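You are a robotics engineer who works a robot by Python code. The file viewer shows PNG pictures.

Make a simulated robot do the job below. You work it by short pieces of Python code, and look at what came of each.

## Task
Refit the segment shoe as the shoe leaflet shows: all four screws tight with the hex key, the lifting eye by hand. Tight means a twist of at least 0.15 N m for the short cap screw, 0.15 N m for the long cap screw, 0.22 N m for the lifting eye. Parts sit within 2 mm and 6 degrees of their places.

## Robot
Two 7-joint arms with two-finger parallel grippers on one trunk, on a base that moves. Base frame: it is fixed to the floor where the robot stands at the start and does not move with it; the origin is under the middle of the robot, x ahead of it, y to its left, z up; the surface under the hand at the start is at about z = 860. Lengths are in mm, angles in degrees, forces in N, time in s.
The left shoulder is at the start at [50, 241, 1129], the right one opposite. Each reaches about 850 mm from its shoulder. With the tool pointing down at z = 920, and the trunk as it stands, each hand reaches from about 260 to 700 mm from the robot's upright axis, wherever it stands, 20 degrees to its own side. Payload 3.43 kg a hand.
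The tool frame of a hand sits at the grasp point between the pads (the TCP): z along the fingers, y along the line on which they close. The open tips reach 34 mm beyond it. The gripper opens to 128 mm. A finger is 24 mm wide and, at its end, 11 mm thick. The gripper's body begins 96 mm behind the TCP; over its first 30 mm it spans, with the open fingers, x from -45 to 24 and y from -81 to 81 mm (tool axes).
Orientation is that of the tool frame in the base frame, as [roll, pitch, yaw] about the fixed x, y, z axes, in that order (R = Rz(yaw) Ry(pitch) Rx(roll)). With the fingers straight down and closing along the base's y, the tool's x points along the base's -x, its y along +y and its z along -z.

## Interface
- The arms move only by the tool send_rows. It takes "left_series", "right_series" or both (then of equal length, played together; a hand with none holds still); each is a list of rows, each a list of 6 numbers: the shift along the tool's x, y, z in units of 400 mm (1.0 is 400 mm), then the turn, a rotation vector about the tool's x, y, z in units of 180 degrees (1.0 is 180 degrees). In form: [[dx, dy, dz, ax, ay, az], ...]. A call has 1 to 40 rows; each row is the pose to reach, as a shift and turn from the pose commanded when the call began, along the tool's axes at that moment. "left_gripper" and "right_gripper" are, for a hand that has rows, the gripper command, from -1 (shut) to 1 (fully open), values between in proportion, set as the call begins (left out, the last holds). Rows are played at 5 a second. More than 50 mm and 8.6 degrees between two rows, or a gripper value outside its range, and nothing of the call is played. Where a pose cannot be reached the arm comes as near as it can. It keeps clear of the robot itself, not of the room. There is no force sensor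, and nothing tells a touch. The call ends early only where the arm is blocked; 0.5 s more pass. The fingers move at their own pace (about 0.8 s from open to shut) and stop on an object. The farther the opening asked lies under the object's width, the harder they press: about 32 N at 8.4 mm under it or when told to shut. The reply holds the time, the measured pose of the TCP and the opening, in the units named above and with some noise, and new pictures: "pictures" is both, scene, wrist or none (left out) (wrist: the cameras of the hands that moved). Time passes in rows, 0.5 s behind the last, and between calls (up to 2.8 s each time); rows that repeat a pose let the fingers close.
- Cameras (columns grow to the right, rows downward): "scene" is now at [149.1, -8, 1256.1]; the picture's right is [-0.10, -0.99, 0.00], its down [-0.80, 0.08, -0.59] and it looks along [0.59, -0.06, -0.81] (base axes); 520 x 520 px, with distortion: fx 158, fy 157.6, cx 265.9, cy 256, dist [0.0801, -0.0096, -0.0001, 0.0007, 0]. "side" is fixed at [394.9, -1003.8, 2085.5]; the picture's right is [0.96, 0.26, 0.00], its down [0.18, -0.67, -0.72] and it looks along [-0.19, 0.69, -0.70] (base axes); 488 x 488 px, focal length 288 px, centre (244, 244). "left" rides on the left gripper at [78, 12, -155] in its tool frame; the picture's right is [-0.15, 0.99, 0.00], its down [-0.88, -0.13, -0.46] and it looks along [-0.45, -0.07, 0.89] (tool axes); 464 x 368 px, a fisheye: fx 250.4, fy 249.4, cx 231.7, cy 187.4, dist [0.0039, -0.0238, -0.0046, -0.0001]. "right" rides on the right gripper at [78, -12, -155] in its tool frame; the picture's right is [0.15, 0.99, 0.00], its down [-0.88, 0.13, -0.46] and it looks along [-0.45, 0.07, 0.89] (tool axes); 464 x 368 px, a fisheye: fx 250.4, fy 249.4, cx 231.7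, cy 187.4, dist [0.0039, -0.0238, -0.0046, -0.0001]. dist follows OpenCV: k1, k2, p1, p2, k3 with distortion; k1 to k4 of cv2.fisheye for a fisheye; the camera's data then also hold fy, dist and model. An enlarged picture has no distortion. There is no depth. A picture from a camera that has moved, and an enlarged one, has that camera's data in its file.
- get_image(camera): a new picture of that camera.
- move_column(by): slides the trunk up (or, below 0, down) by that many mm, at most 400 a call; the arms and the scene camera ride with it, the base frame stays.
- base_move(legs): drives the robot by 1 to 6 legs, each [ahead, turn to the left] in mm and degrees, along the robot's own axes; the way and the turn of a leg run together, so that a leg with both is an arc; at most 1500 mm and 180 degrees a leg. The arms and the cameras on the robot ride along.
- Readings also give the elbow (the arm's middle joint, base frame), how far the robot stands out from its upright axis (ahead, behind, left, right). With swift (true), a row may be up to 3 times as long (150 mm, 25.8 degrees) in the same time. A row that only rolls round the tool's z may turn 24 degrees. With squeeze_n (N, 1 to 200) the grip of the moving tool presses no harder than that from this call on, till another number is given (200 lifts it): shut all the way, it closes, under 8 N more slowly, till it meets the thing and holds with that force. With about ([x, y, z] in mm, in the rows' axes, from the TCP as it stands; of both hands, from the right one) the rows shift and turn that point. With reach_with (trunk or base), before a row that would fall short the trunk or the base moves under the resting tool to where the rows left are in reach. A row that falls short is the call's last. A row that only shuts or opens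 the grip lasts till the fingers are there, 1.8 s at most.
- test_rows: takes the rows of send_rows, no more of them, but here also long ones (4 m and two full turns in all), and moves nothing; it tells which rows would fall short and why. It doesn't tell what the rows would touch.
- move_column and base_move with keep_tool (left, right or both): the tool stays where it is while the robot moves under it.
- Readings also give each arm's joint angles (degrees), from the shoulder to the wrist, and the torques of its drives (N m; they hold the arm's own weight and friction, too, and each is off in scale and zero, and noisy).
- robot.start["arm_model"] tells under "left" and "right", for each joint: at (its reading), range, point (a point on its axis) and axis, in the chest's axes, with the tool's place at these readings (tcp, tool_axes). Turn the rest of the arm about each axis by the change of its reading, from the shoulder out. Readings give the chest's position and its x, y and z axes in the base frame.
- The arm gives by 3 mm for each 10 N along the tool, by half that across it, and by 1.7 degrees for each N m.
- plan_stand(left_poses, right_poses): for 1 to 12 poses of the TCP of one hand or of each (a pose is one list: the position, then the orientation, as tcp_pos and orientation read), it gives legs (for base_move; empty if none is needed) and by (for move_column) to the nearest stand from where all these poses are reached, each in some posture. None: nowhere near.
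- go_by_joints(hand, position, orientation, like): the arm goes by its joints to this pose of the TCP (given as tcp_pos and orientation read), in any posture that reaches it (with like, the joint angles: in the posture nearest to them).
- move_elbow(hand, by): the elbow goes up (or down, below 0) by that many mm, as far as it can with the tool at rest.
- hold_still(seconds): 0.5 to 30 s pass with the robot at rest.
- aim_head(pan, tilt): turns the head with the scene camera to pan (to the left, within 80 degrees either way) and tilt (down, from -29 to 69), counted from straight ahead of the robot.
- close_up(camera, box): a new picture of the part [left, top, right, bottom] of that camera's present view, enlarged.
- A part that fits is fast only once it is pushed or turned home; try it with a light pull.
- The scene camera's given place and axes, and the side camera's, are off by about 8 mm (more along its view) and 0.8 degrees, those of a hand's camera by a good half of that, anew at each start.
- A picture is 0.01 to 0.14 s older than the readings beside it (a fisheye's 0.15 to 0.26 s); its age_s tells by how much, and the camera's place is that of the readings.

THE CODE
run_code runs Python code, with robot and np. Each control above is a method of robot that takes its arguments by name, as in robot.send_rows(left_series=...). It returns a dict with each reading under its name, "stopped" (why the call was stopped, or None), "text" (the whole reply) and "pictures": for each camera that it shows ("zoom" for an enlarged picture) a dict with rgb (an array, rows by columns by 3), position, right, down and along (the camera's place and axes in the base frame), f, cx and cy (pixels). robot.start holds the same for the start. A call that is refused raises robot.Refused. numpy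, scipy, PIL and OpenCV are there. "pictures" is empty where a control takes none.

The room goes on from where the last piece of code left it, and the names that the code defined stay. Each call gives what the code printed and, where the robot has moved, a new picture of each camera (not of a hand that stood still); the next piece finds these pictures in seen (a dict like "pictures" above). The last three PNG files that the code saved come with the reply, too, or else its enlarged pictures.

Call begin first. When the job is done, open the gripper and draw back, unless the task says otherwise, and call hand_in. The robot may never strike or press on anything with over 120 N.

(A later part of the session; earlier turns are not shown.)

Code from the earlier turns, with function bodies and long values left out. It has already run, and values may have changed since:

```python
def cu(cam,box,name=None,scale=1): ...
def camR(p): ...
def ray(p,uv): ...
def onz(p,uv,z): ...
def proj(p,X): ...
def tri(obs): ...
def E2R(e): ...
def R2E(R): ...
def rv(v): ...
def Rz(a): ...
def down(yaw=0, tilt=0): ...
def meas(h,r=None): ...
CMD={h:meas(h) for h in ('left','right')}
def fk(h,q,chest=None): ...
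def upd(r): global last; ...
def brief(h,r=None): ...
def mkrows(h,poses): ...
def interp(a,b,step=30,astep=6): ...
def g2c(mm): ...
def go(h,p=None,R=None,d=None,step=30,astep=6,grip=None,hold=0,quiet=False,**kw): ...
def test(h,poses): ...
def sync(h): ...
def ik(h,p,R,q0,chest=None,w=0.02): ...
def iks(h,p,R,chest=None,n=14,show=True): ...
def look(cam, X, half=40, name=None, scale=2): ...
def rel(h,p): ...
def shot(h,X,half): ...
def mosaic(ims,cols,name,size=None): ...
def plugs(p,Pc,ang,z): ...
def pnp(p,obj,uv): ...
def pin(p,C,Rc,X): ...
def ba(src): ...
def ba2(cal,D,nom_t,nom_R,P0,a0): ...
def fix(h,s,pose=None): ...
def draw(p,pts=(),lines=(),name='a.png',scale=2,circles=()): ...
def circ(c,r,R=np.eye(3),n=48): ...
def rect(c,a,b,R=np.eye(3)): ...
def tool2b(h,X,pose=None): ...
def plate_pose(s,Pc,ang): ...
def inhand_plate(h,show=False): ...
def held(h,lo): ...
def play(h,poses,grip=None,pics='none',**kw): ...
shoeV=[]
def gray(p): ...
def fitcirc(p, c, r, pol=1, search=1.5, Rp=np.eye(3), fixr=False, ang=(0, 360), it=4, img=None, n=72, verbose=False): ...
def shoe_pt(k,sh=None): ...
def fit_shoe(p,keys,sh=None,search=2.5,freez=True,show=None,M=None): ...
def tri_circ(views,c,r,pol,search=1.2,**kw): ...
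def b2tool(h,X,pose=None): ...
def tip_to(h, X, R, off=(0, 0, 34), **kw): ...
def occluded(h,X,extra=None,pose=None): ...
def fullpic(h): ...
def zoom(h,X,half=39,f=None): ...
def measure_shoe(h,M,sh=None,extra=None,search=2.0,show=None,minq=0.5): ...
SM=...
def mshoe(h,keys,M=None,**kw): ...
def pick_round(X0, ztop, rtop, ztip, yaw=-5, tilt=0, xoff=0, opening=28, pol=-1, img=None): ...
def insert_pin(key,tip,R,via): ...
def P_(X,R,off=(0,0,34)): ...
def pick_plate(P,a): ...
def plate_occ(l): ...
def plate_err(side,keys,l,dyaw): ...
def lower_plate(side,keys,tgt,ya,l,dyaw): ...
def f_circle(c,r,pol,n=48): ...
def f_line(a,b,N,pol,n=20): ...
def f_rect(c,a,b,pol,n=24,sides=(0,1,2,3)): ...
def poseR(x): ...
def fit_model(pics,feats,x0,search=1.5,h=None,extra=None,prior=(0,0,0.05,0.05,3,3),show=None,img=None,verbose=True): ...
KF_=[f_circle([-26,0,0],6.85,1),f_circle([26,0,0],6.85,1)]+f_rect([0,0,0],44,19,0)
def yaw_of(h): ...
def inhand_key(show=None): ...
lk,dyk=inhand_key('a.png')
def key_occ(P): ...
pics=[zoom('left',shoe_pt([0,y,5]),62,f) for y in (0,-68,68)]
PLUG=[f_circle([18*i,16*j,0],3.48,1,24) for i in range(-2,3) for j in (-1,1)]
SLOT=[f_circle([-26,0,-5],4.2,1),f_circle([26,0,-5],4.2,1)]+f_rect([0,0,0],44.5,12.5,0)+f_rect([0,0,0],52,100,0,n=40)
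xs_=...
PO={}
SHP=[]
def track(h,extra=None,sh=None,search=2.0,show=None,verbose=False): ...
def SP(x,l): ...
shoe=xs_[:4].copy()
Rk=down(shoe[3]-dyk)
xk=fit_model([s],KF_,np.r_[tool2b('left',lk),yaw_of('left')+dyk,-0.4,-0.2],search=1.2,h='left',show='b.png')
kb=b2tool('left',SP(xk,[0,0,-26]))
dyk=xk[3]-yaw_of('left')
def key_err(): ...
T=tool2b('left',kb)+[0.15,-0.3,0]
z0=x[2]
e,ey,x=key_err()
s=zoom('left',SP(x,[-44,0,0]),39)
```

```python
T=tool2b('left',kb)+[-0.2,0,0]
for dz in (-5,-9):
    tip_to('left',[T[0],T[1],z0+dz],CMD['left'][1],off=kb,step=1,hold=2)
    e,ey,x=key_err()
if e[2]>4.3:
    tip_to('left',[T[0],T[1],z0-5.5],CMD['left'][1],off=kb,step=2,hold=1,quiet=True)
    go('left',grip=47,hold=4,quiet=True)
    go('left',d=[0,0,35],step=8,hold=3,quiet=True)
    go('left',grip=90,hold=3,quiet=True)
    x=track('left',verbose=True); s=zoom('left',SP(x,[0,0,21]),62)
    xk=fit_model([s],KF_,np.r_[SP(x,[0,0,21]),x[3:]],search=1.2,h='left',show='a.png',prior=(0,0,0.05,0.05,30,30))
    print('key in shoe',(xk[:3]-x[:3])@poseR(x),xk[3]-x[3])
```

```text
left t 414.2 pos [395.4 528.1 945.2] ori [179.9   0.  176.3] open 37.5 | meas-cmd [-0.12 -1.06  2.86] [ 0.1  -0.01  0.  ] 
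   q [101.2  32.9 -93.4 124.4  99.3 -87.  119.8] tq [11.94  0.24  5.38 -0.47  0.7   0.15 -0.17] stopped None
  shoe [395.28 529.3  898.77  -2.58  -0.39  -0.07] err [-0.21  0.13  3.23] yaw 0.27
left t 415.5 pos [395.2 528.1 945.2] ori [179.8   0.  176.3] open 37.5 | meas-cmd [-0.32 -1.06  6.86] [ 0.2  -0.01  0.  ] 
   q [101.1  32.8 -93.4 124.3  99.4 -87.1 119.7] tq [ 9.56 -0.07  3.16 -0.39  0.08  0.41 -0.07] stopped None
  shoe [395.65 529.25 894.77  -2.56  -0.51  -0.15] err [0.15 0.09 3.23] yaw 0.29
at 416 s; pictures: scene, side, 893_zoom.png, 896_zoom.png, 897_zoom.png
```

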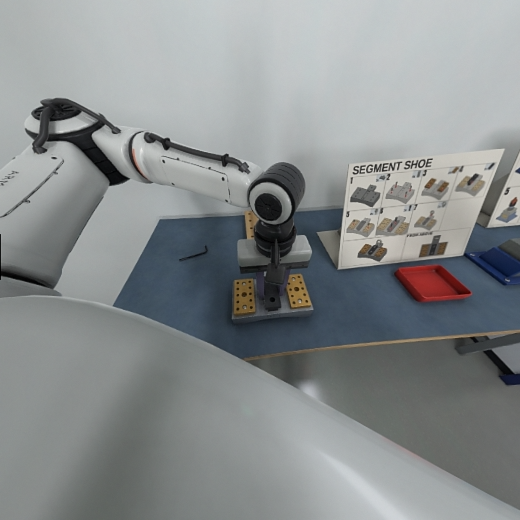

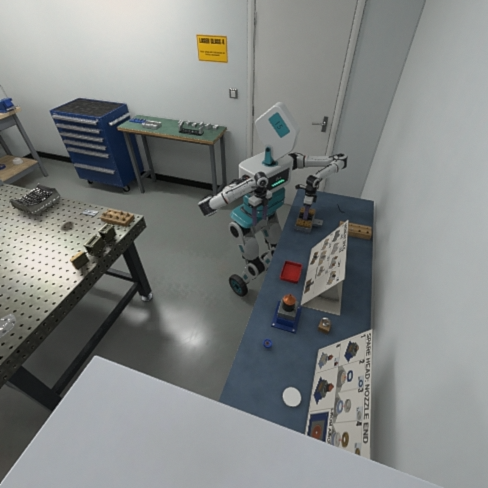

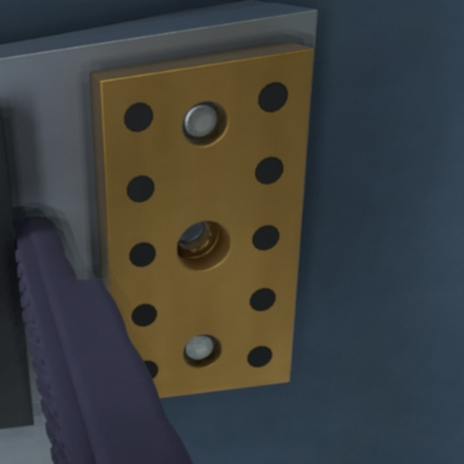

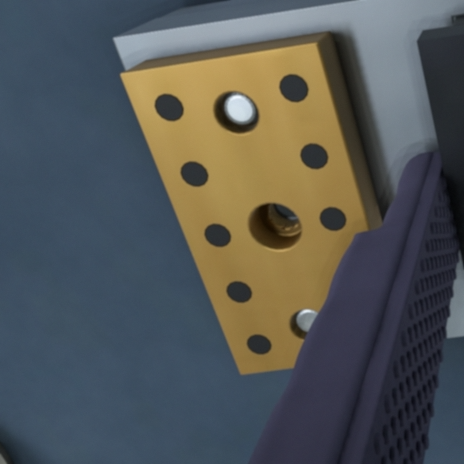

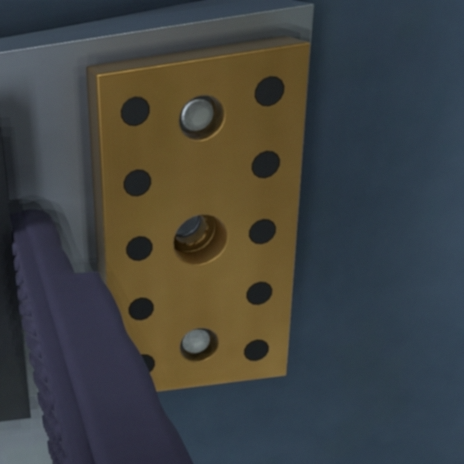

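```python
tip_to('left',[T[0],T[1],z0-3.3],CMD['left'][1],off=kb,step=2,hold=1)
go('left',grip=47,hold=4,quiet=True)
go('left',d=[0,0,35],step=8,hold=3,quiet=True)
go('left',grip=100,hold=3,quiet=True)
x=track('left',verbose=True); s=zoom('left',SP(x,[0,0,21]),62)
xk=fit_model([s],KF_,np.r_[SP(x,[0,0,22.5]),x[3:]],search=1.5,h='left',show='a.png',prior=(0,0,0.05,0.05,1,1))
print('key in shoe',(xk[:3]-x[:3])@poseR(x),xk[3:]-x[3:])
# slot depth from the early views
TOP=[f_circle(SM[k][:3],SM[k][3]-0.3,1) for k in ('RF','RM','RB','LF','LM','LB')]+f_rect([0,0,0],52,100,0,n=40)
for s in shoeV:
    xx=fit_model([s],TOP,[394.8,528.3,901.3,-2.75,0,0],search=1.5,verbose=False,prior=(0,0,0.02,0.02,0.5,0.5))
    for k in ('KF','KB','E'):
        c,r,q=fitcirc(s,SP(xx,SM[k][:3]),SM[k][3]-0.3,1,1.5)
        o=(s['position']-xx[:3])@poseR(xx); v=(c-s['position'])@poseR(xx); tt=((np.array(SM[k][:2])-o[:2])@v[:2])/(v[:2]@v[:2])
        print(k,(o+v*tt),'tan %.2f'%(np.linalg.norm(v[:2])/abs(v[2])),end=' | ')
    print()
```

```text
left t 416.4 pos [395.2 528.2 945.2] ori [179.9   0.  176.3] open 37.5 | meas-cmd [-0.32 -0.96  1.16] [ 0.1  -0.01  0.  ] 
   q [101.2  32.9 -93.3 124.5  99.4 -87.1 119.8] tq [12.15  1.15  5.98 -0.76  0.13  0.03 -0.14] stopped None
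fit [394.98 528.35 900.98  -2.58  -0.28  -0.09] n 369 med 0.022 | per feat -0.02(24) -0.02(24) -0.02(24) -0.02(24) -0.02(19) -0.02(24) - 0.02(24) - -0.02(24) 0.02(24) 0.02(24) 0.02(24) 0.02(24) -0.02(19) -0.02(24) -0.02(19) - -0.02(24) -
fit [394.58 528.64 924.41  -2.92  -0.28   0.46] n 192 med 0.062 | per feat -0.06(48) -0.10(48) 0.03(24) -0.02(24) 0.08(24) 0.02(24)
key in shoe [-0.37  0.16 23.43] [-0.34 -0.01  0.55]
KF [-26.01  -0.    -4.18] tan 0.15 | KB [25.97 -0.04 -4.58] tan 0.27 | E [ 90.    -0.   -10.06] tan 0.48 | 
KF [-26.01   0.    -4.64] tan 0.31 | KB [25.9  -0.06 -4.77] tan 0.36 | E [ 89.98  -0.02 -10.07] tan 0.55 | 
KF [-26.02   0.02  -5.01] tan 0.43 | KB [25.88  0.03 -4.73] tan 0.32 | E [ 90.05   0.03 -10.24] tan 0.36 |
at 421 s; pictures: scene, left, side, a.png
```

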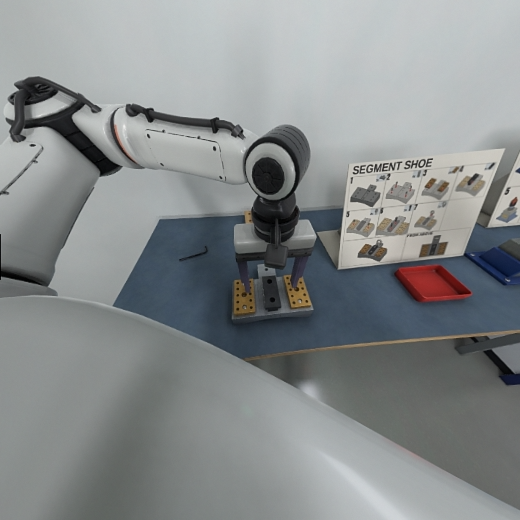

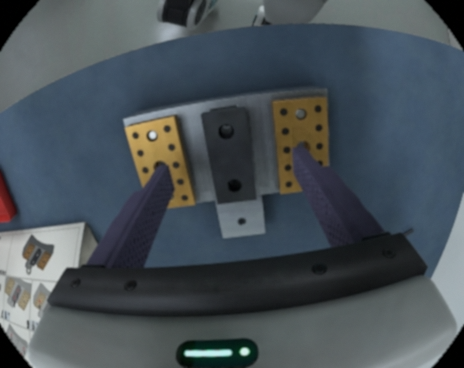

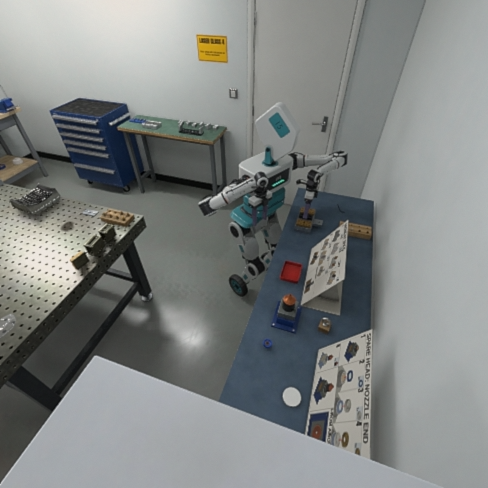

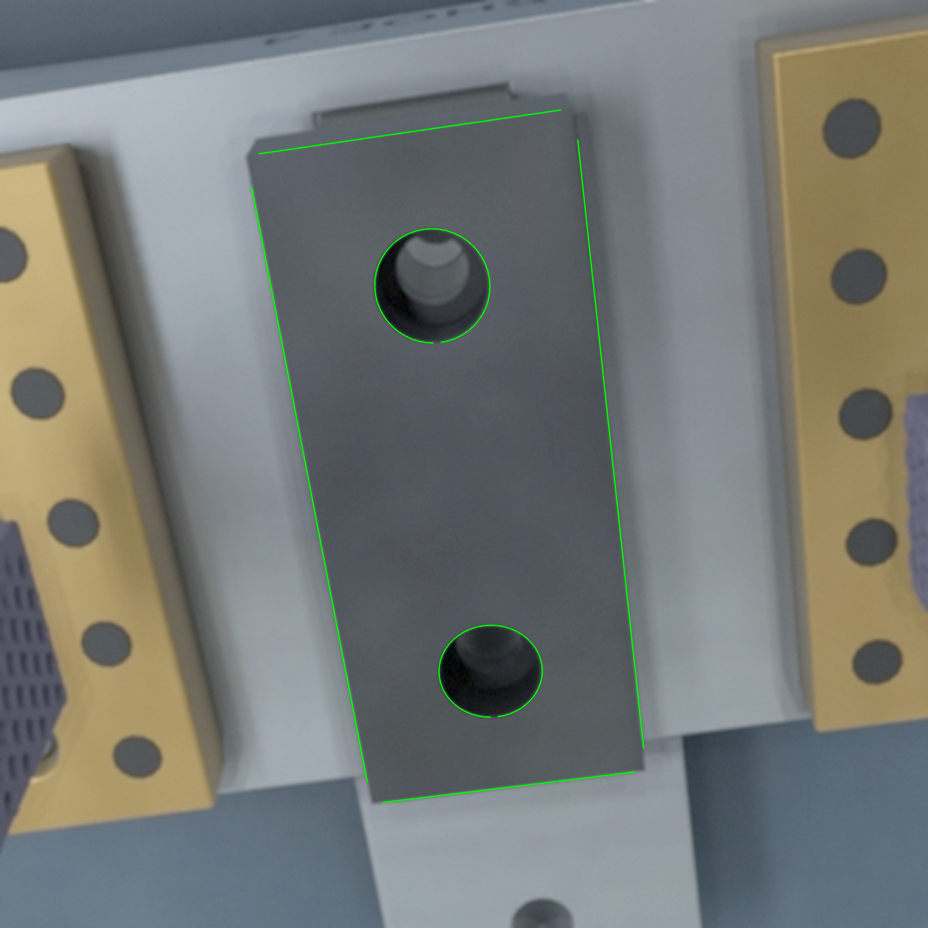

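```python
KEYO=((xk[:3]-x[:3])@poseR(x),xk[3]-x[3])
go('left',[500,510,985],down(-5),grip=30,quiet=True)
c,Rp=pick_round([640,499],901.5,6.4,895,opening=30)
go('left',d=[0,0,35],step=5,hold=2);held('left',9)
s=zoom('left',c+[0,0,25]); c2,r,q=fitcirc(s,c+[0,0,35],6.4,-1,0.9,verbose=True); print(b2tool('left',c2))
_=draw(s,name='b.png',lines=[circ(c2,r),circ(c2-[0,0,8],6.5),circ(c2-[0,0,24],4)],scale=2)
r=robot.get_image(camera='scene'); u=proj(r['pictures']['scene'],c2); p=cu('scene',[int(u[0])-30,int(u[1])-30,int(u[0])+30,int(u[1])+30],'c.png',2)
```

```text
circle [640.17 497.72 901.5 ] r 6.42 inl 0.83
circle [639.77 499.39 901.5 ] r 6.40 inl 0.79
left t 427.3 pos [637.4 498.6 930.2] ori [179.9  -0.3 175.4] open 30.8 | meas-cmd [-2.35 -0.49  1.2 ] [0.12 0.29 0.4 ] 
   q [ 95.8  32.3 -95.4  75.8  95.5 -89.2  71.1] tq [16.06  0.67  5.76 -0.72  0.11 -0.11 -0.15] stopped None
left t 428.9 pos [637.5 498.7 930.2] ori [179.9  -0.2 175. ] open 12.1 | meas-cmd [-2.25 -0.39  1.2 ] [ 0.12  0.19 -0.  ] 
   q [ 95.8  32.3 -95.3  75.8  95.5 -89.2  70.6] tq [16.43  0.47  5.87 -0.52  0.07 -0.07 -0.11] stopped None
left t 430.8 pos [639.6 499.8 966. ] ori [179.9  -0.2 175. ] open 12.1 | meas-cmd [-0.15  0.71  2.  ] [ 0.12  0.19 -0.  ] 
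   q [ 98.6  31.9 -93.4  74.8  96.9 -93.1  70.2] tq [16.56  0.57  5.87 -0.48  0.09 -0.05 -0.1 ] stopped None
circle [639.77 499.7  936.5 ] r 6.29 inl 0.47
[ 0.03  0.61 27.5 ]
at 431 s; pictures: scene, left, side, a.png, b.png, c.png
```

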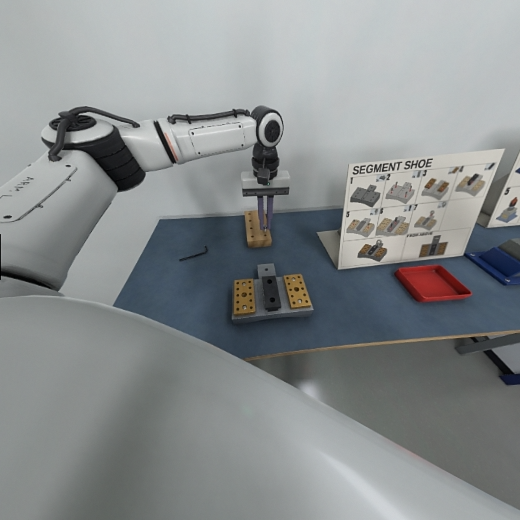

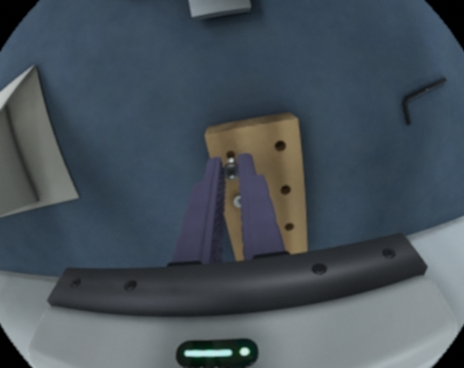

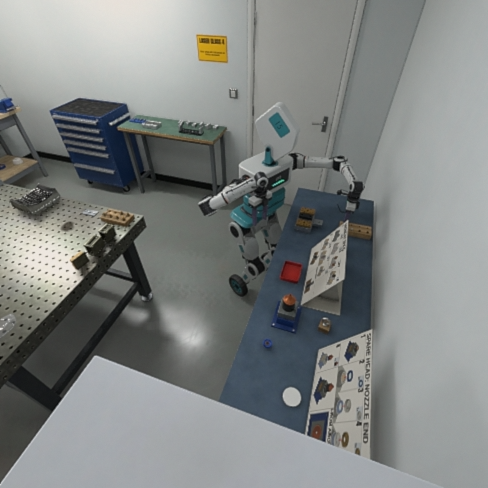

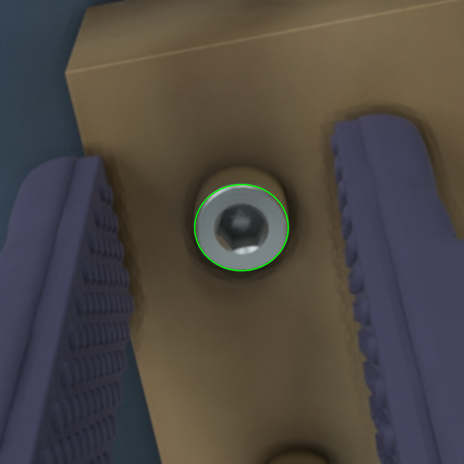

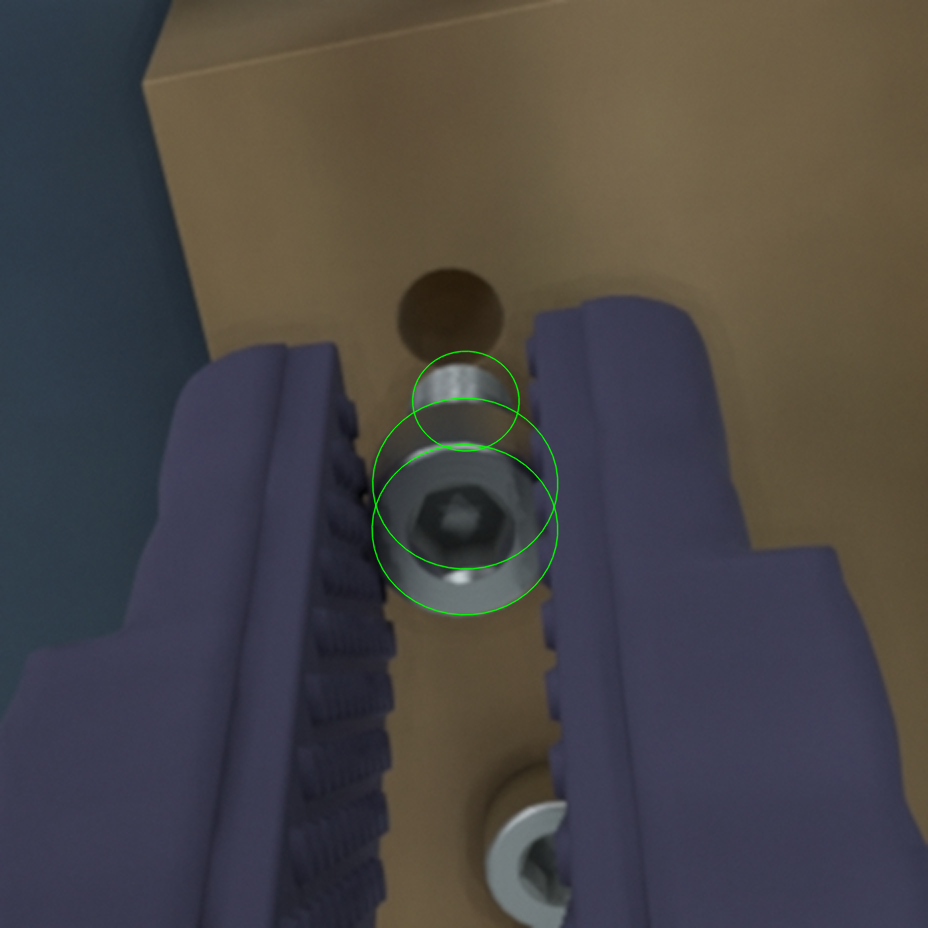

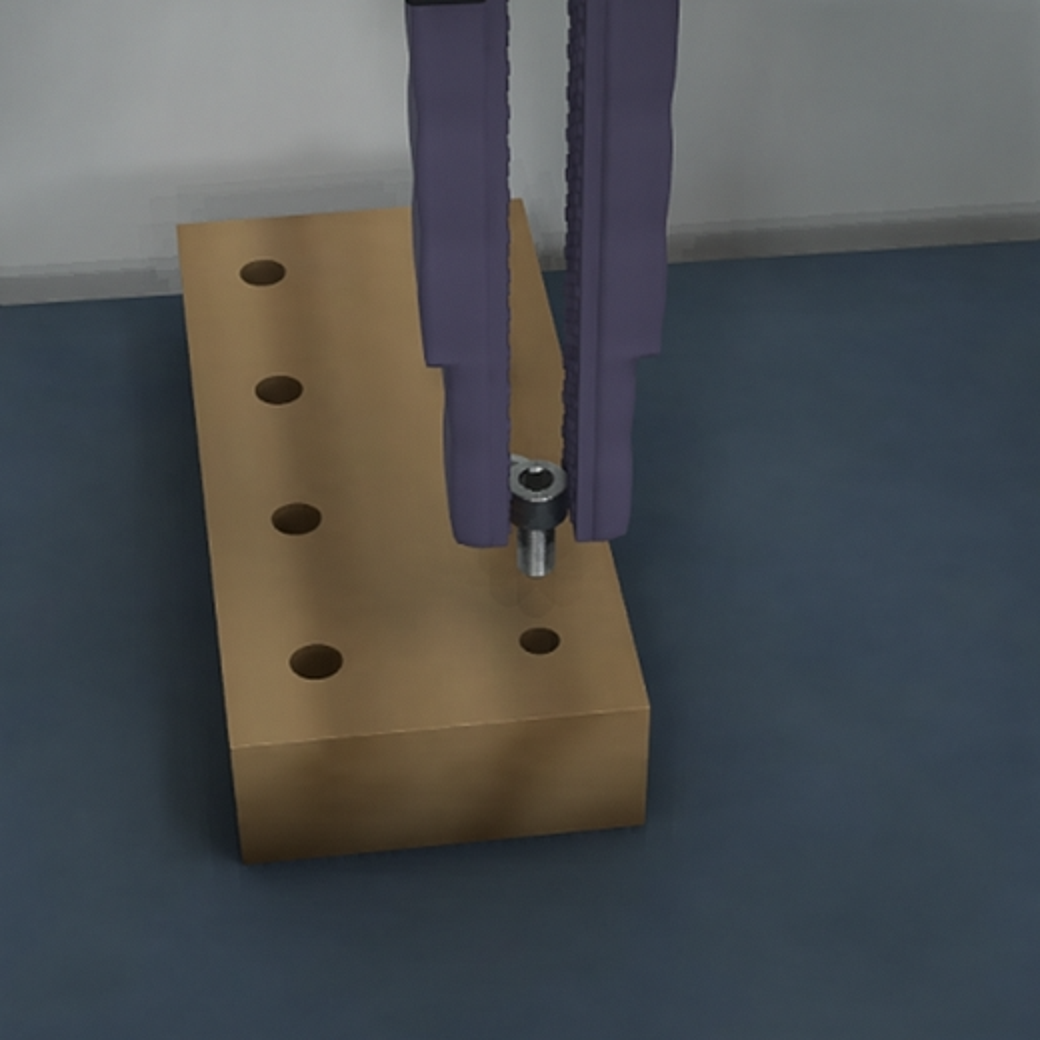

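```python
def servo(h,tip,loc,R=None,extra=None,tol=0.25,n=4,ztol=0.8):
    for k in range(n+1):
        x=track(h,extra); e=SP(x,loc)-tool2b(h,tip); print('  shoe',x,'err',e)
        if (np.abs(e[:2]).max()<tol and abs(e[2])<ztol) or k==n: return x,e
        go(h,d=e*(1 if np.linalg.norm(e)>1.2 else 0.8),step=5,hold=2,quiet=True)
def descend(h,tip,loc,levels,extra=None,minopen=6,blocktol=1.6):
    x0=track(h,extra); T0=tool2b(h,tip); z0=SP(x0,[loc[0],loc[1],0])[2]
    for z in levels:
        tip_to(h,[T0[0],T0[1],z0+z],CMD[h][1],off=tip,step=1.5,hold=2); held(h,minopen)
        x=track(h,extra,sh=np.r_[x0[:2],x0[2]-1,x0[3]],search=2.5); l=(tool2b(h,tip)-x[:3])@poseR(x); print('  tip in shoe',l,'lag %.2f'%(l[2]-z))
        if l[2]-z>blocktol: print('  blocked'); return False
    return True
shoe=np.array([394.5,529,900.8,-2.6])
st=np.array([b2tool('left',c2)[0],0.3,49.5])
Rs=down(-20)
tip_to('left',[520,470,945],Rs,off=st,step=20,quiet=True);held('left',9)
tip_to('left',shoe_pt([0,-68,40]),Rs,off=st,step=20,quiet=True);held('left',9)
tip_to('left',shoe_pt([0.2,-68.1,17]),Rs,off=st,step=6,hold=3,quiet=True);held('left',9)
x,e=servo('left',st,[0.2,-68.1,16])
s=zoom('left',tool2b('left',st)); T=tool2b('left',st)
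_=draw(s,lines=[circ(SP(x,[0.5,-68.3,14]),7.25),circ(T+[0,0,0.7],4),circ(T+[0,0,22],6.4)])
```

```text
shoe [394.17 529.98 900.72  -2.95  -0.45  -0.03] err [-0.76  1.13 -0.54]
  shoe [394.4  529.88 900.54  -2.93  -0.5    0.02] err [ 0.27 -0.09 -0.13]
  shoe [394.49 529.86 900.28  -2.96  -0.54  -0.02] err [ 0.1  -0.03 -0.24]
at 437 s; pictures: scene, left, side, a.png
```

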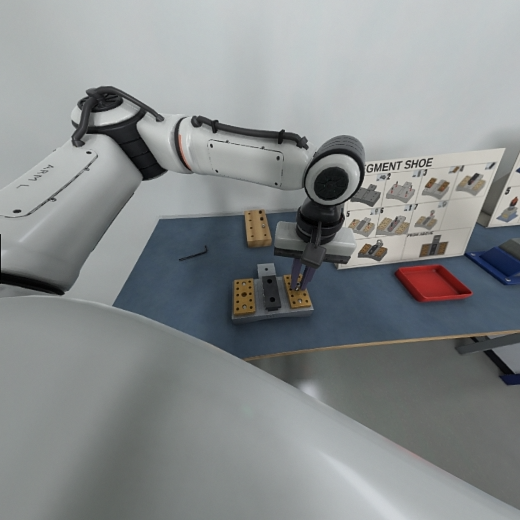

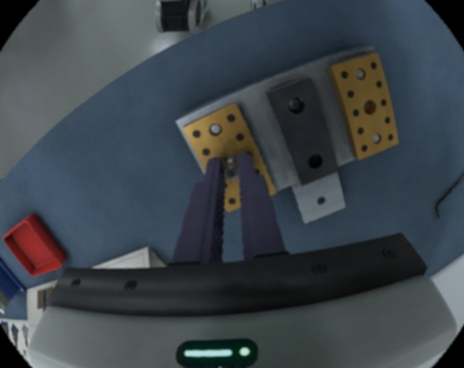

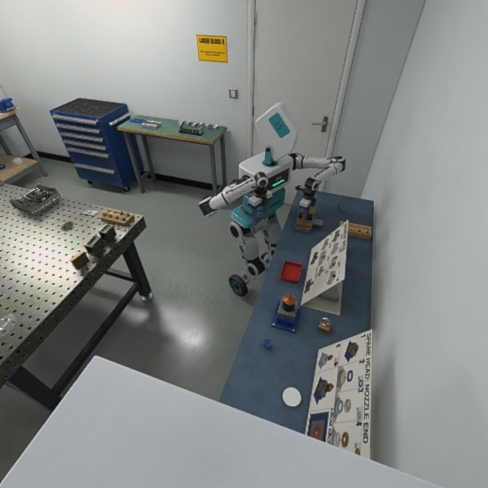

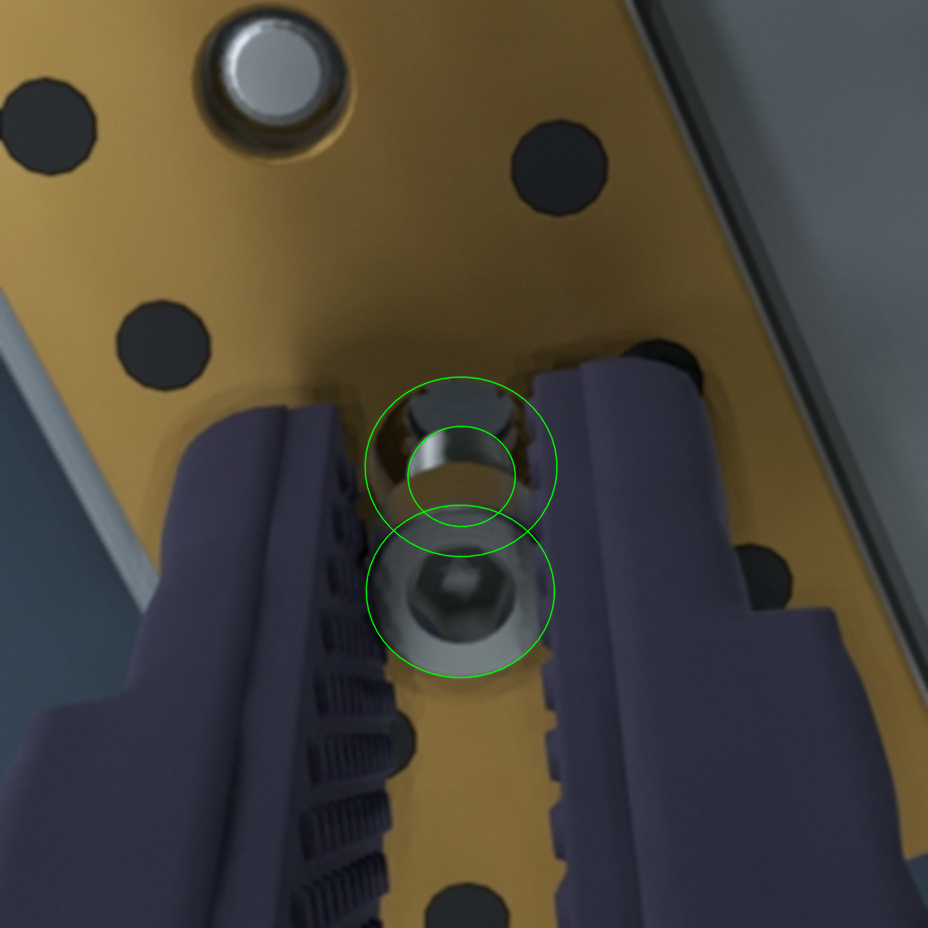

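```python
ok=descend('left',st,[0.2,-68.1],(8,3,0.5,-1))
if ok:
    go('left',grip=26,hold=4,quiet=True)
    go('left',d=[0,0,12],step=6,hold=2,quiet=True)
x=track('left'); s=zoom('left',SP(x,[0,-68,14]))
_=draw(s,lines=[circ(SP(x,[0.5,-68.3,14]),7.25)])
```

```text
left t 439.0 pos [392.2 459.9 959.9] ori [179.9  -0.2 160.4] open 12.1 | meas-cmd [ 1.21 -1.83  1.48] [0.16 0.15 0.4 ] 
   q [101.7  20.9 -92.  110.5 101.1 -88.3 102.1] tq [13.15  0.75  5.82 -0.89  0.12 -0.07 -0.09] stopped None
  tip in shoe [  1.1  -67.56   8.34] lag 0.34
left t 440.3 pos [391.6 460.2 955.4] ori [179.9  -0.2 160.4] open 12.1 | meas-cmd [ 0.61 -1.53  1.98] [0.16 0.15 0.4 ] 
   q [101.2  20.9 -92.4 110.8 100.5 -87.9 102.3] tq [13.06  1.51  5.9  -0.98  0.09 -0.08 -0.08] stopped None
  tip in shoe [  0.06 -67.52   3.71] lag 0.71
left t 441.2 pos [391.5 460.8 953.5] ori [179.9  -0.2 160.4] open 12.1 | meas-cmd [ 0.51 -0.93  2.58] [0.16 0.15 0.4 ] 
   q [101.   20.9 -92.6 110.8 100.2 -87.7 102.3] tq [13.32  1.03  5.94 -0.84  0.09 -0.08 -0.12] stopped None
  tip in shoe [  0.2  -67.49   0.85] lag 0.35
left t 441.9 pos [391.5 460.7 953. ] ori [179.9  -0.1 160.4] open 12.1 | meas-cmd [ 0.51 -1.03  3.58] [0.13 0.06 0.4 ] 
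   q [100.9  20.9 -92.6 110.9 100.  -87.6 102.4] tq [12.16  1.07  4.84 -0.66  0.13  0.06 -0.1 ] stopped None
  tip in shoe [  0.27 -67.68   0.51] lag 1.51
at 444 s; pictures: scene, left, side, a.png
```

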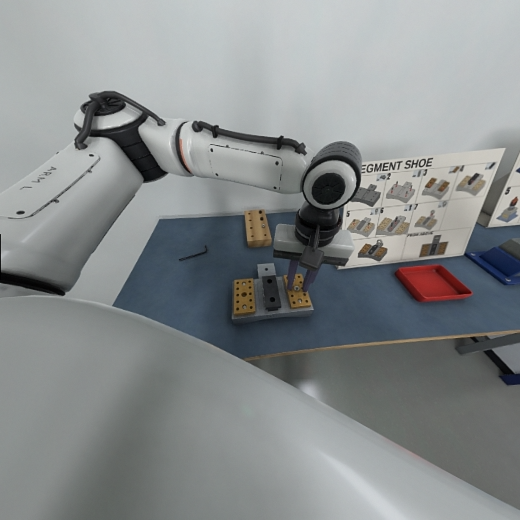

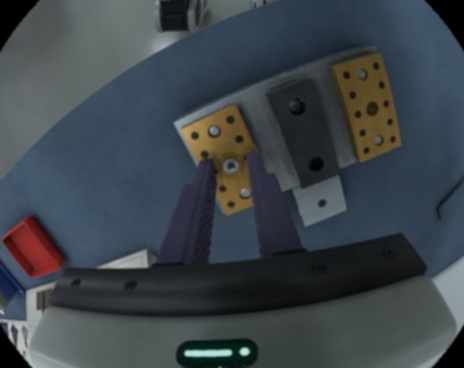

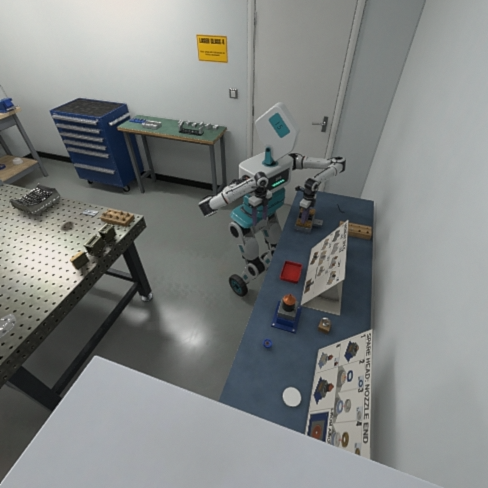

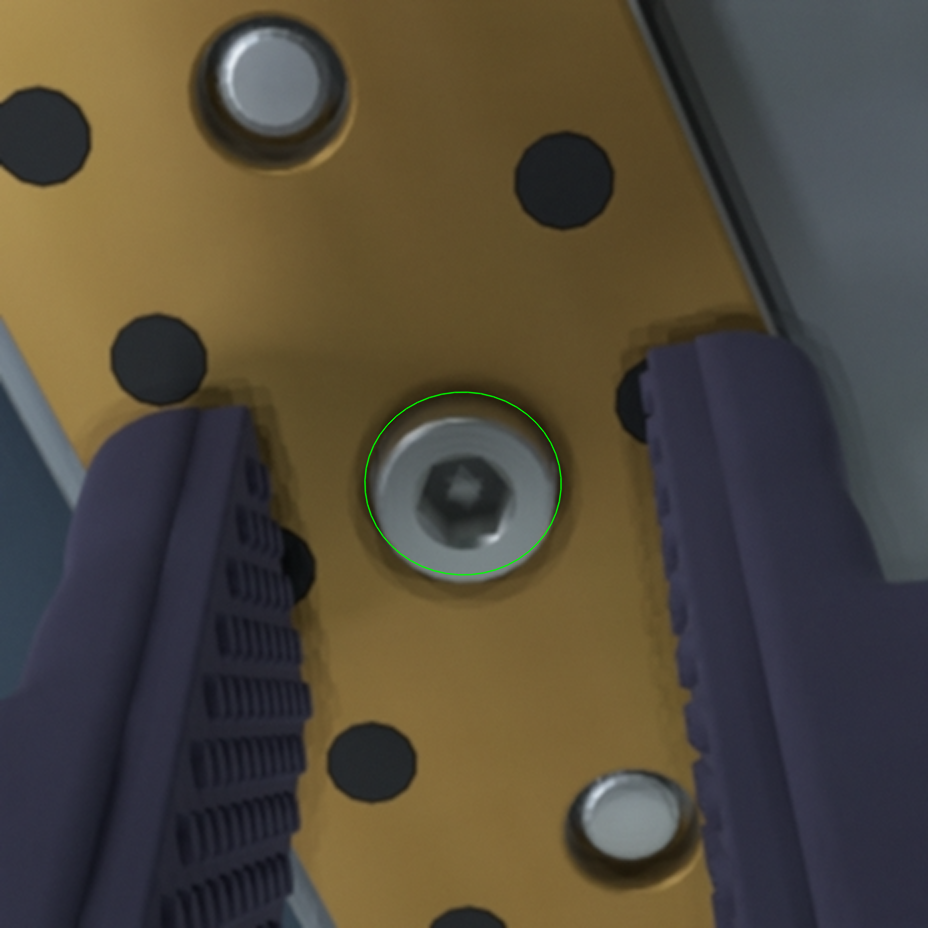

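```python
go('left',d=[0,0,25],step=10,quiet=True)
go('left',[520,490,985],down(-5),grip=30,quiet=True)
c,Rp=pick_round([688,498],901.5,6.4,896,opening=30)
go('left',d=[0,0,35],step=5,hold=2);held('left',9)
s=zoom('left',c+[0,0,25]); c2,r,q=fitcirc(s,c+[0,0,35],6.4,-1,0.9,verbose=True); print(b2tool('left',c2))
_=draw(s,name='b.png',lines=[circ(c2,r),circ(c2-[0,0,21.3],4)],scale=1.5)
st=b2tool('left',c2)+[0,0,22]; st[1]=0.3
Rs=down(0)
tip_to('left',[540,580,950],Rs,off=st,step=20,quiet=True);held('left',9)
tip_to('left',shoe_pt([0,68,42]),Rs,off=st,step=20,quiet=True);held('left',9)
tip_to('left',shoe_pt([0.2,68.2,18]),Rs,off=st,step=6,hold=3,quiet=True);held('left',9)
x,e=servo('left',st,[0.2,68.2,16])
s=zoom('left',tool2b('left',st)); T=tool2b('left',st)
_=draw(s,name='c.png',lines=[circ(SP(x,[0.5,68.5,14]),7.25),circ(T+[0,0,0.7],4),circ(T+[0,0,22],6.4)],scale=1.5)
```

```text
circle [687.37 496.2  901.5 ] r 6.42 inl 0.83
circle [687.92 496.61 901.5 ] r 6.38 inl 0.82
left t 451.9 pos [686.7 496.3 930.8] ori [179.9  -0.2 175.1] open 30.1 | meas-cmd [-1.2  -0.01  0.8 ] [0.12 0.19 0.1 ] 
   q [ 94.7  27.9 -94.3  60.9  94.8 -90.3  60.3] tq [17.16  1.    5.12 -0.37  0.08 -0.06 -0.08] stopped None
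left t 453.5 pos [686.6 496.3 930.8] ori [179.9  -0.2 175.1] open 12.3 | meas-cmd [-1.3  -0.01  0.8 ] [0.12 0.19 0.1 ] 
   q [ 94.7  27.9 -94.3  60.9  94.8 -90.3  60.3] tq [17.47  0.39  5.23 -0.39  0.09 -0.08 -0.1 ] stopped None
left t 455.4 pos [687.9 497.1 967.1] ori [179.9  -0.2 175.1] open 12.3 | meas-cmd [0.   0.79 2.1 ] [0.12 0.19 0.1 ] 
   q [ 97.3  27.6 -93.3  60.   95.6 -93.4  59.8] tq [17.11  0.14  5.07 -0.56  0.08 -0.03 -0.1 ] stopped None
circle [687.44 497.04 936.5 ] r 6.26 inl 0.38
[ 0.52  0.68 28.5 ]
  shoe [396.91 527.6  900.75  -2.63  -0.54  -0.57] err [ 2.3  -1.25 -2.67]
  shoe [397.   528.47 901.31  -2.62  -0.62  -0.63] err [0.06 0.89 0.47]
  shoe [396.88 529.45 901.48  -2.62  -0.57  -0.61] err [-0.11  1.14  0.33]
  shoe [396.62 529.29 900.79  -2.62  -0.52  -0.56] err [-0.27  0.06 -0.58]
  shoe [397.26 529.15 901.45  -2.67  -0.55  -0.58] err [ 0.65 -0.12  0.51]
at 464 s; pictures: scene, left, side, a.png, b.png, c.png
```

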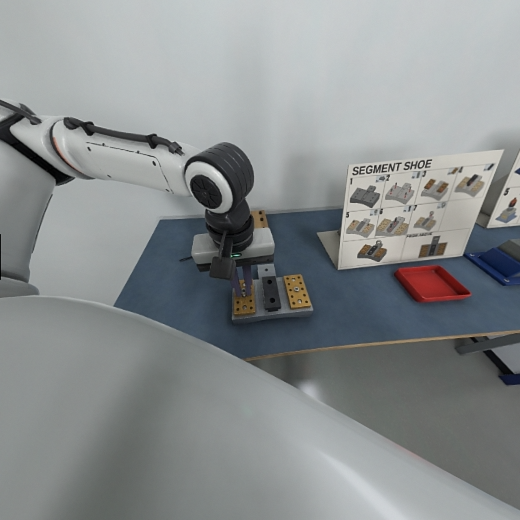

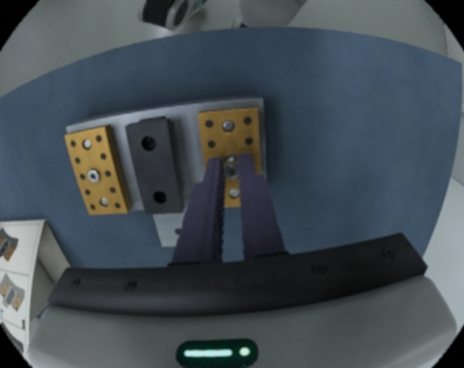

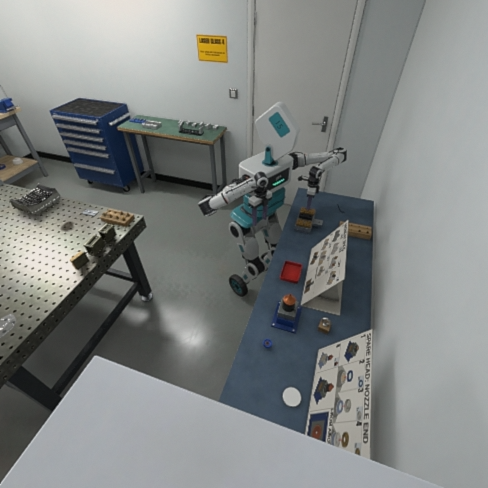

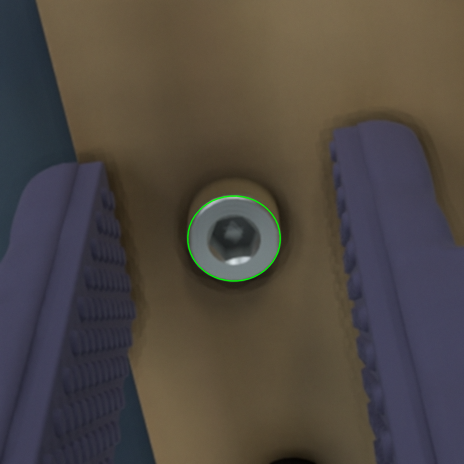

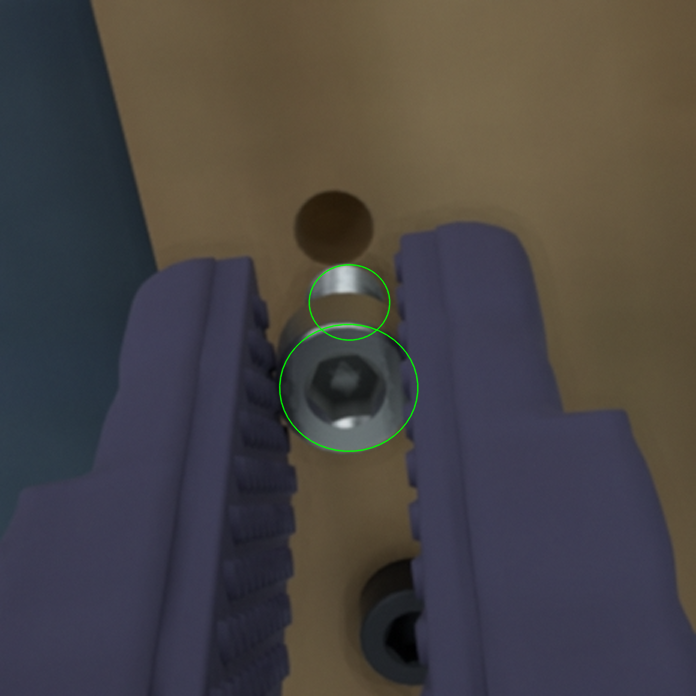

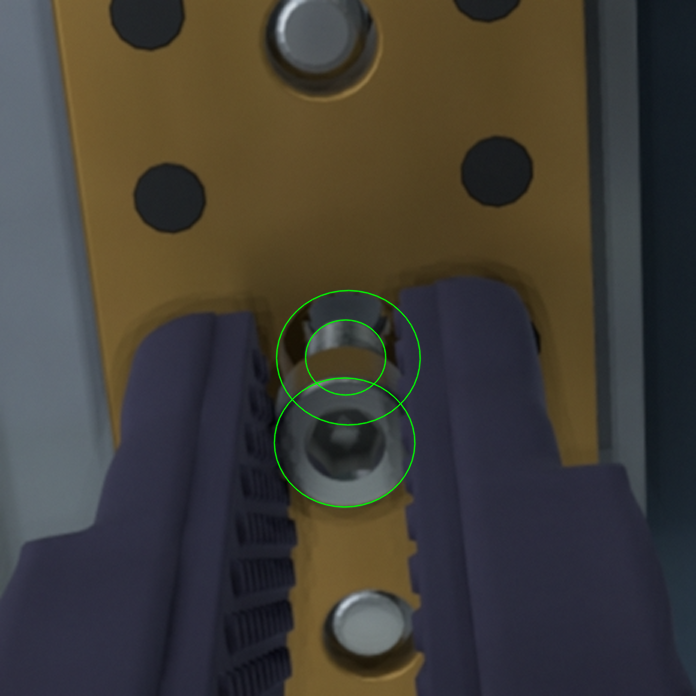

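```python
go('left',d=[0.3,0,0],quiet=True)
ok=descend('left',st,[0.2,68.2],(8,3,0))
if ok:
    go('left',grip=26,hold=4,quiet=True)
    go('left',d=[0,0,12],step=6,hold=2,quiet=True)
x=track('left'); s=zoom('left',SP(x,[0,68,14]))
_=draw(s,lines=[circ(SP(x,[0.5,68.5,14]),7.25)],scale=1.5)
if ok:
    go('left',d=[0,0,25],step=10,quiet=True)
    go('left',[612,750,965],down(-20),grip=100,hold=3)
    hv=[zoom('left',[612,750,862],60)]
    go('left',[612,750,950],down(-100),hold=3)
    hv.append(zoom('left',[612,750,862],60))
    for s,n in zip(hv,'bc'): 
        s2=dict(s); s2['rgb']=(255*(s['rgb']/255.)**0.55).astype(np.uint8); draw(s2,name=n+'.png')
```

```text
left t 466.4 pos [400.8 596.2 961. ] ori [ 179.7   -0.3 -180. ] open 12.3 | meas-cmd [ 0.15 -1.04  2.12] [ 0.3  0.3 -0. ] 
   q [103.   46.6 -91.4 135.1 102.4 -89.5 120.8] tq [10.51  0.02  4.72 -1.05  0.13 -0.12 -0.08] stopped None
  tip in shoe [ 0.51 68.97  8.28] lag 0.28
left t 467.7 pos [399.5 595.4 954.7] ori [ 179.7   -0.3 -180. ] open 12.3 | meas-cmd [-1.15 -1.84  0.82] [ 0.3  0.3 -0. ] 
   q [102.4  46.3 -91.9 135.1 101.4 -89.1 121. ] tq [10.32  0.38  4.55 -0.85  0.04 -0.12 -0.12] stopped None
  tip in shoe [ 0.04 67.78  3.46] lag 0.46
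left t 468.6 pos [399.6 596.4 954. ] ori [179.9  -0.3 180. ] open 12.3 | meas-cmd [-1.05 -0.84  3.12] [ 0.1  0.3 -0. ] 
   q [102.2  46.5 -92.  135.4 101.  -88.8 121.1] tq [ 8.79  0.03  3.65 -0.68 -0.36  0.14 -0.02] stopped None
  tip in shoe [-0.11 67.91  1.75] lag 1.75
  blocked
at 469 s; pictures: scene, left, side, a.png
```

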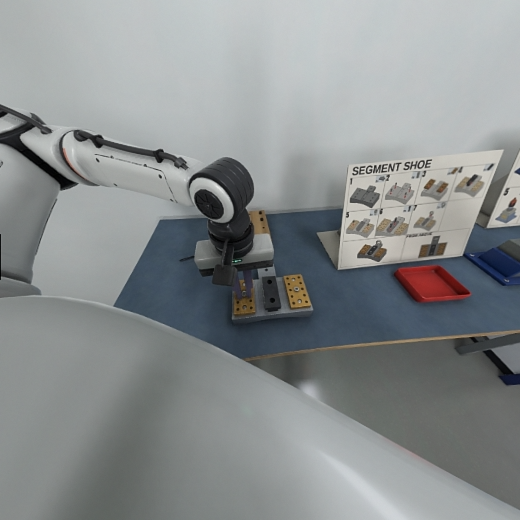

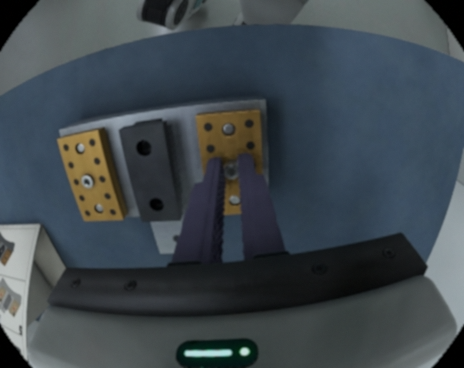

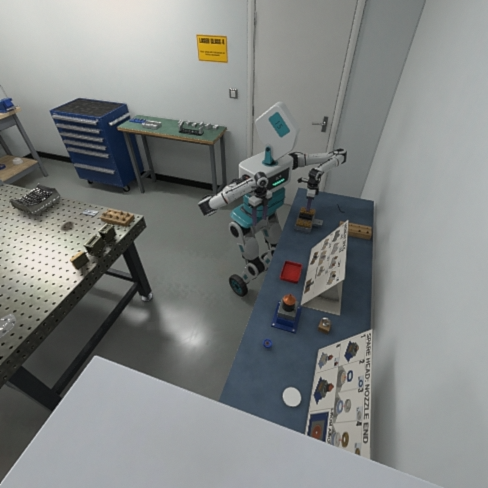

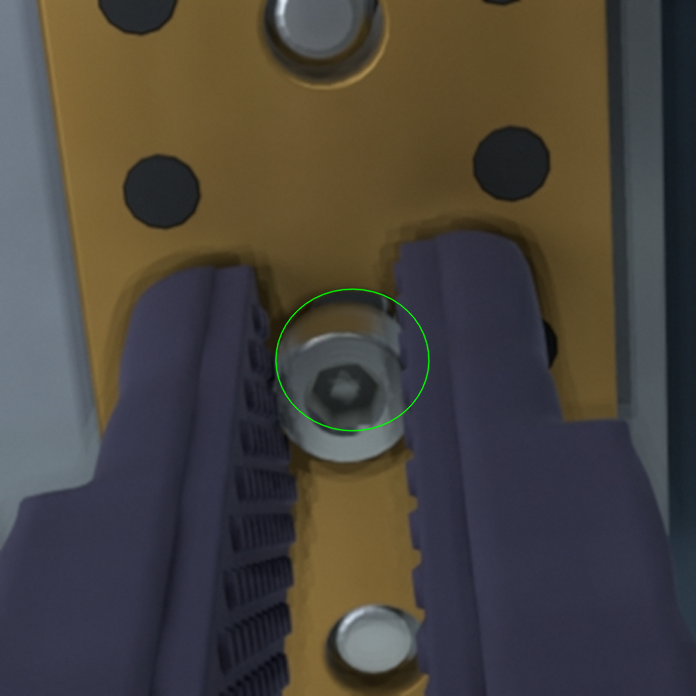

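```python
go('left',d=[0.5,0.6,0.5],hold=2)
x=track('left'); print((tool2b('left',st)-x[:3])@poseR(x))
go('left',grip=26,hold=4,quiet=True)
go('left',d=[0,0,12],step=6,hold=2,quiet=True)
x=track('left'); s=zoom('left',SP(x,[0,68,14]))
_=draw(s,lines=[circ(SP(x,[0.5,68.5,14]),7.25)],scale=1.5)
```

```text
left t 469.3 pos [399.9 596.7 954. ] ori [-179.9   -0.4 -180. ] open 12.3 | meas-cmd [-1.25 -1.14  2.62] [-0.1  0.4  0. ] 
   q [102.1  46.8 -91.9 135.4 101.1 -88.7 120.7] tq [ 9.79  0.58  3.87 -1.19 -0.44 -0.68 -0.08] stopped None
[ 0.01 68.05  1.84]
at 472 s; pictures: scene, left, side, a.png
```

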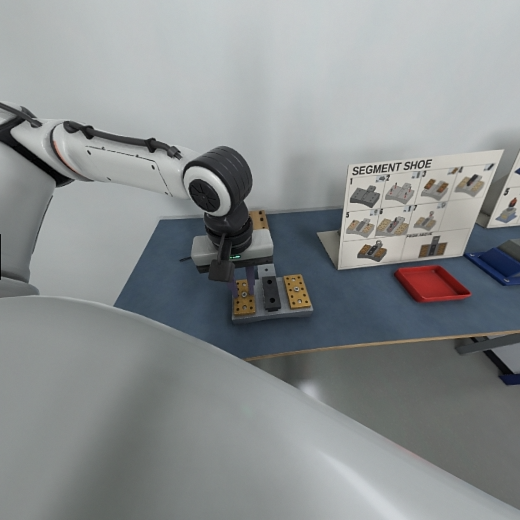

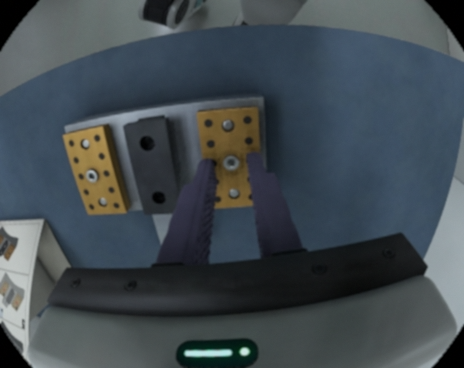

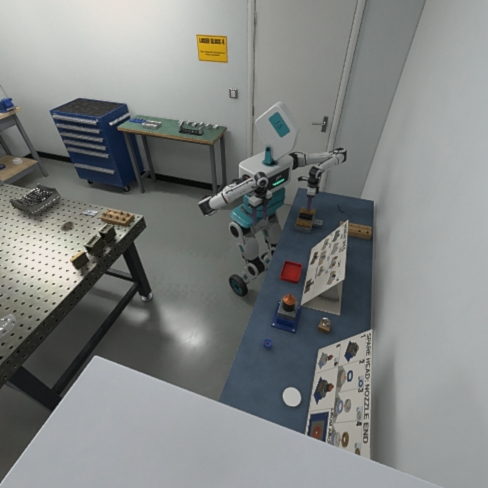

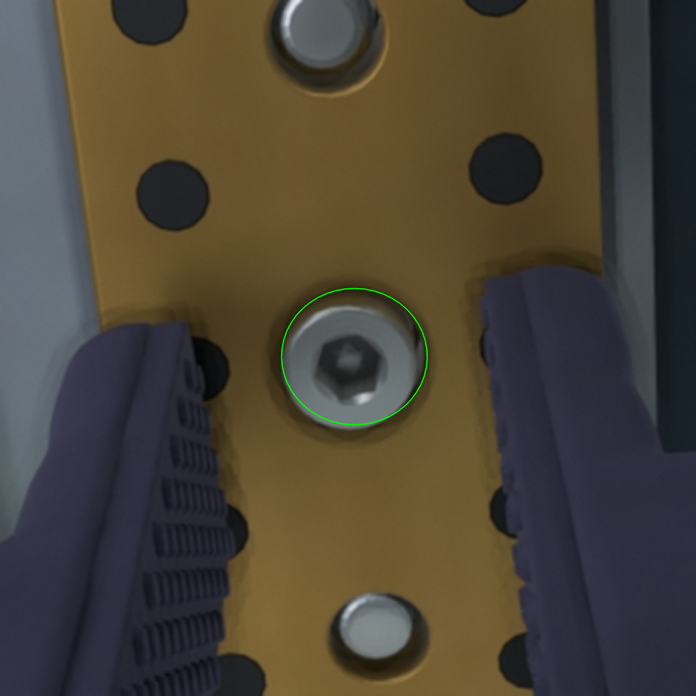

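```python
go('left',d=[0,0,25],step=10,quiet=True)
go('left',[612,750,965],down(-20),grip=100,hold=3)
hv=[zoom('left',[612,750,862],60)]
go('left',[612,750,940],down(-110),hold=3)
hv.append(zoom('left',[612,750,862],60))
def gam(s,g=0.55):
    s2=dict(s); s2['rgb']=(255*(s['rgb']/255.)**g).astype(np.uint8); return s2
for s,n in zip(hv,'bc'): draw(gam(s),name=n+'.png')
```

```text
left t 475.3 pos [609.9 750.6 967.2] ori [179.9  -0.1 160.1] open 100.2 | meas-cmd [-2.1  0.6  2.2] [0.13 0.06 0.1 ] 
   q [ 98.3  78.  -88.8 110.2  95.  -98.2  45.2] tq [ 9.26 -0.26  5.77 -0.22  0.01 -0.06 -0.04] stopped None
left t 479.0 pos [611.3 749.6 942.3] ori [-179.8    0.1   70.1] open 100.2 | meas-cmd [-0.7 -0.4  2.3] [-0.03  0.22  0.1 ] 
   q [ 90.6  78.2 -85.8 110.7  92.  -94.6 -44.8] tq [ 9.7   1.    5.75 -0.15  0.06 -0.09 -0.03] stopped None
at 479 s; pictures: scene, left, side, b.png, c.png
```

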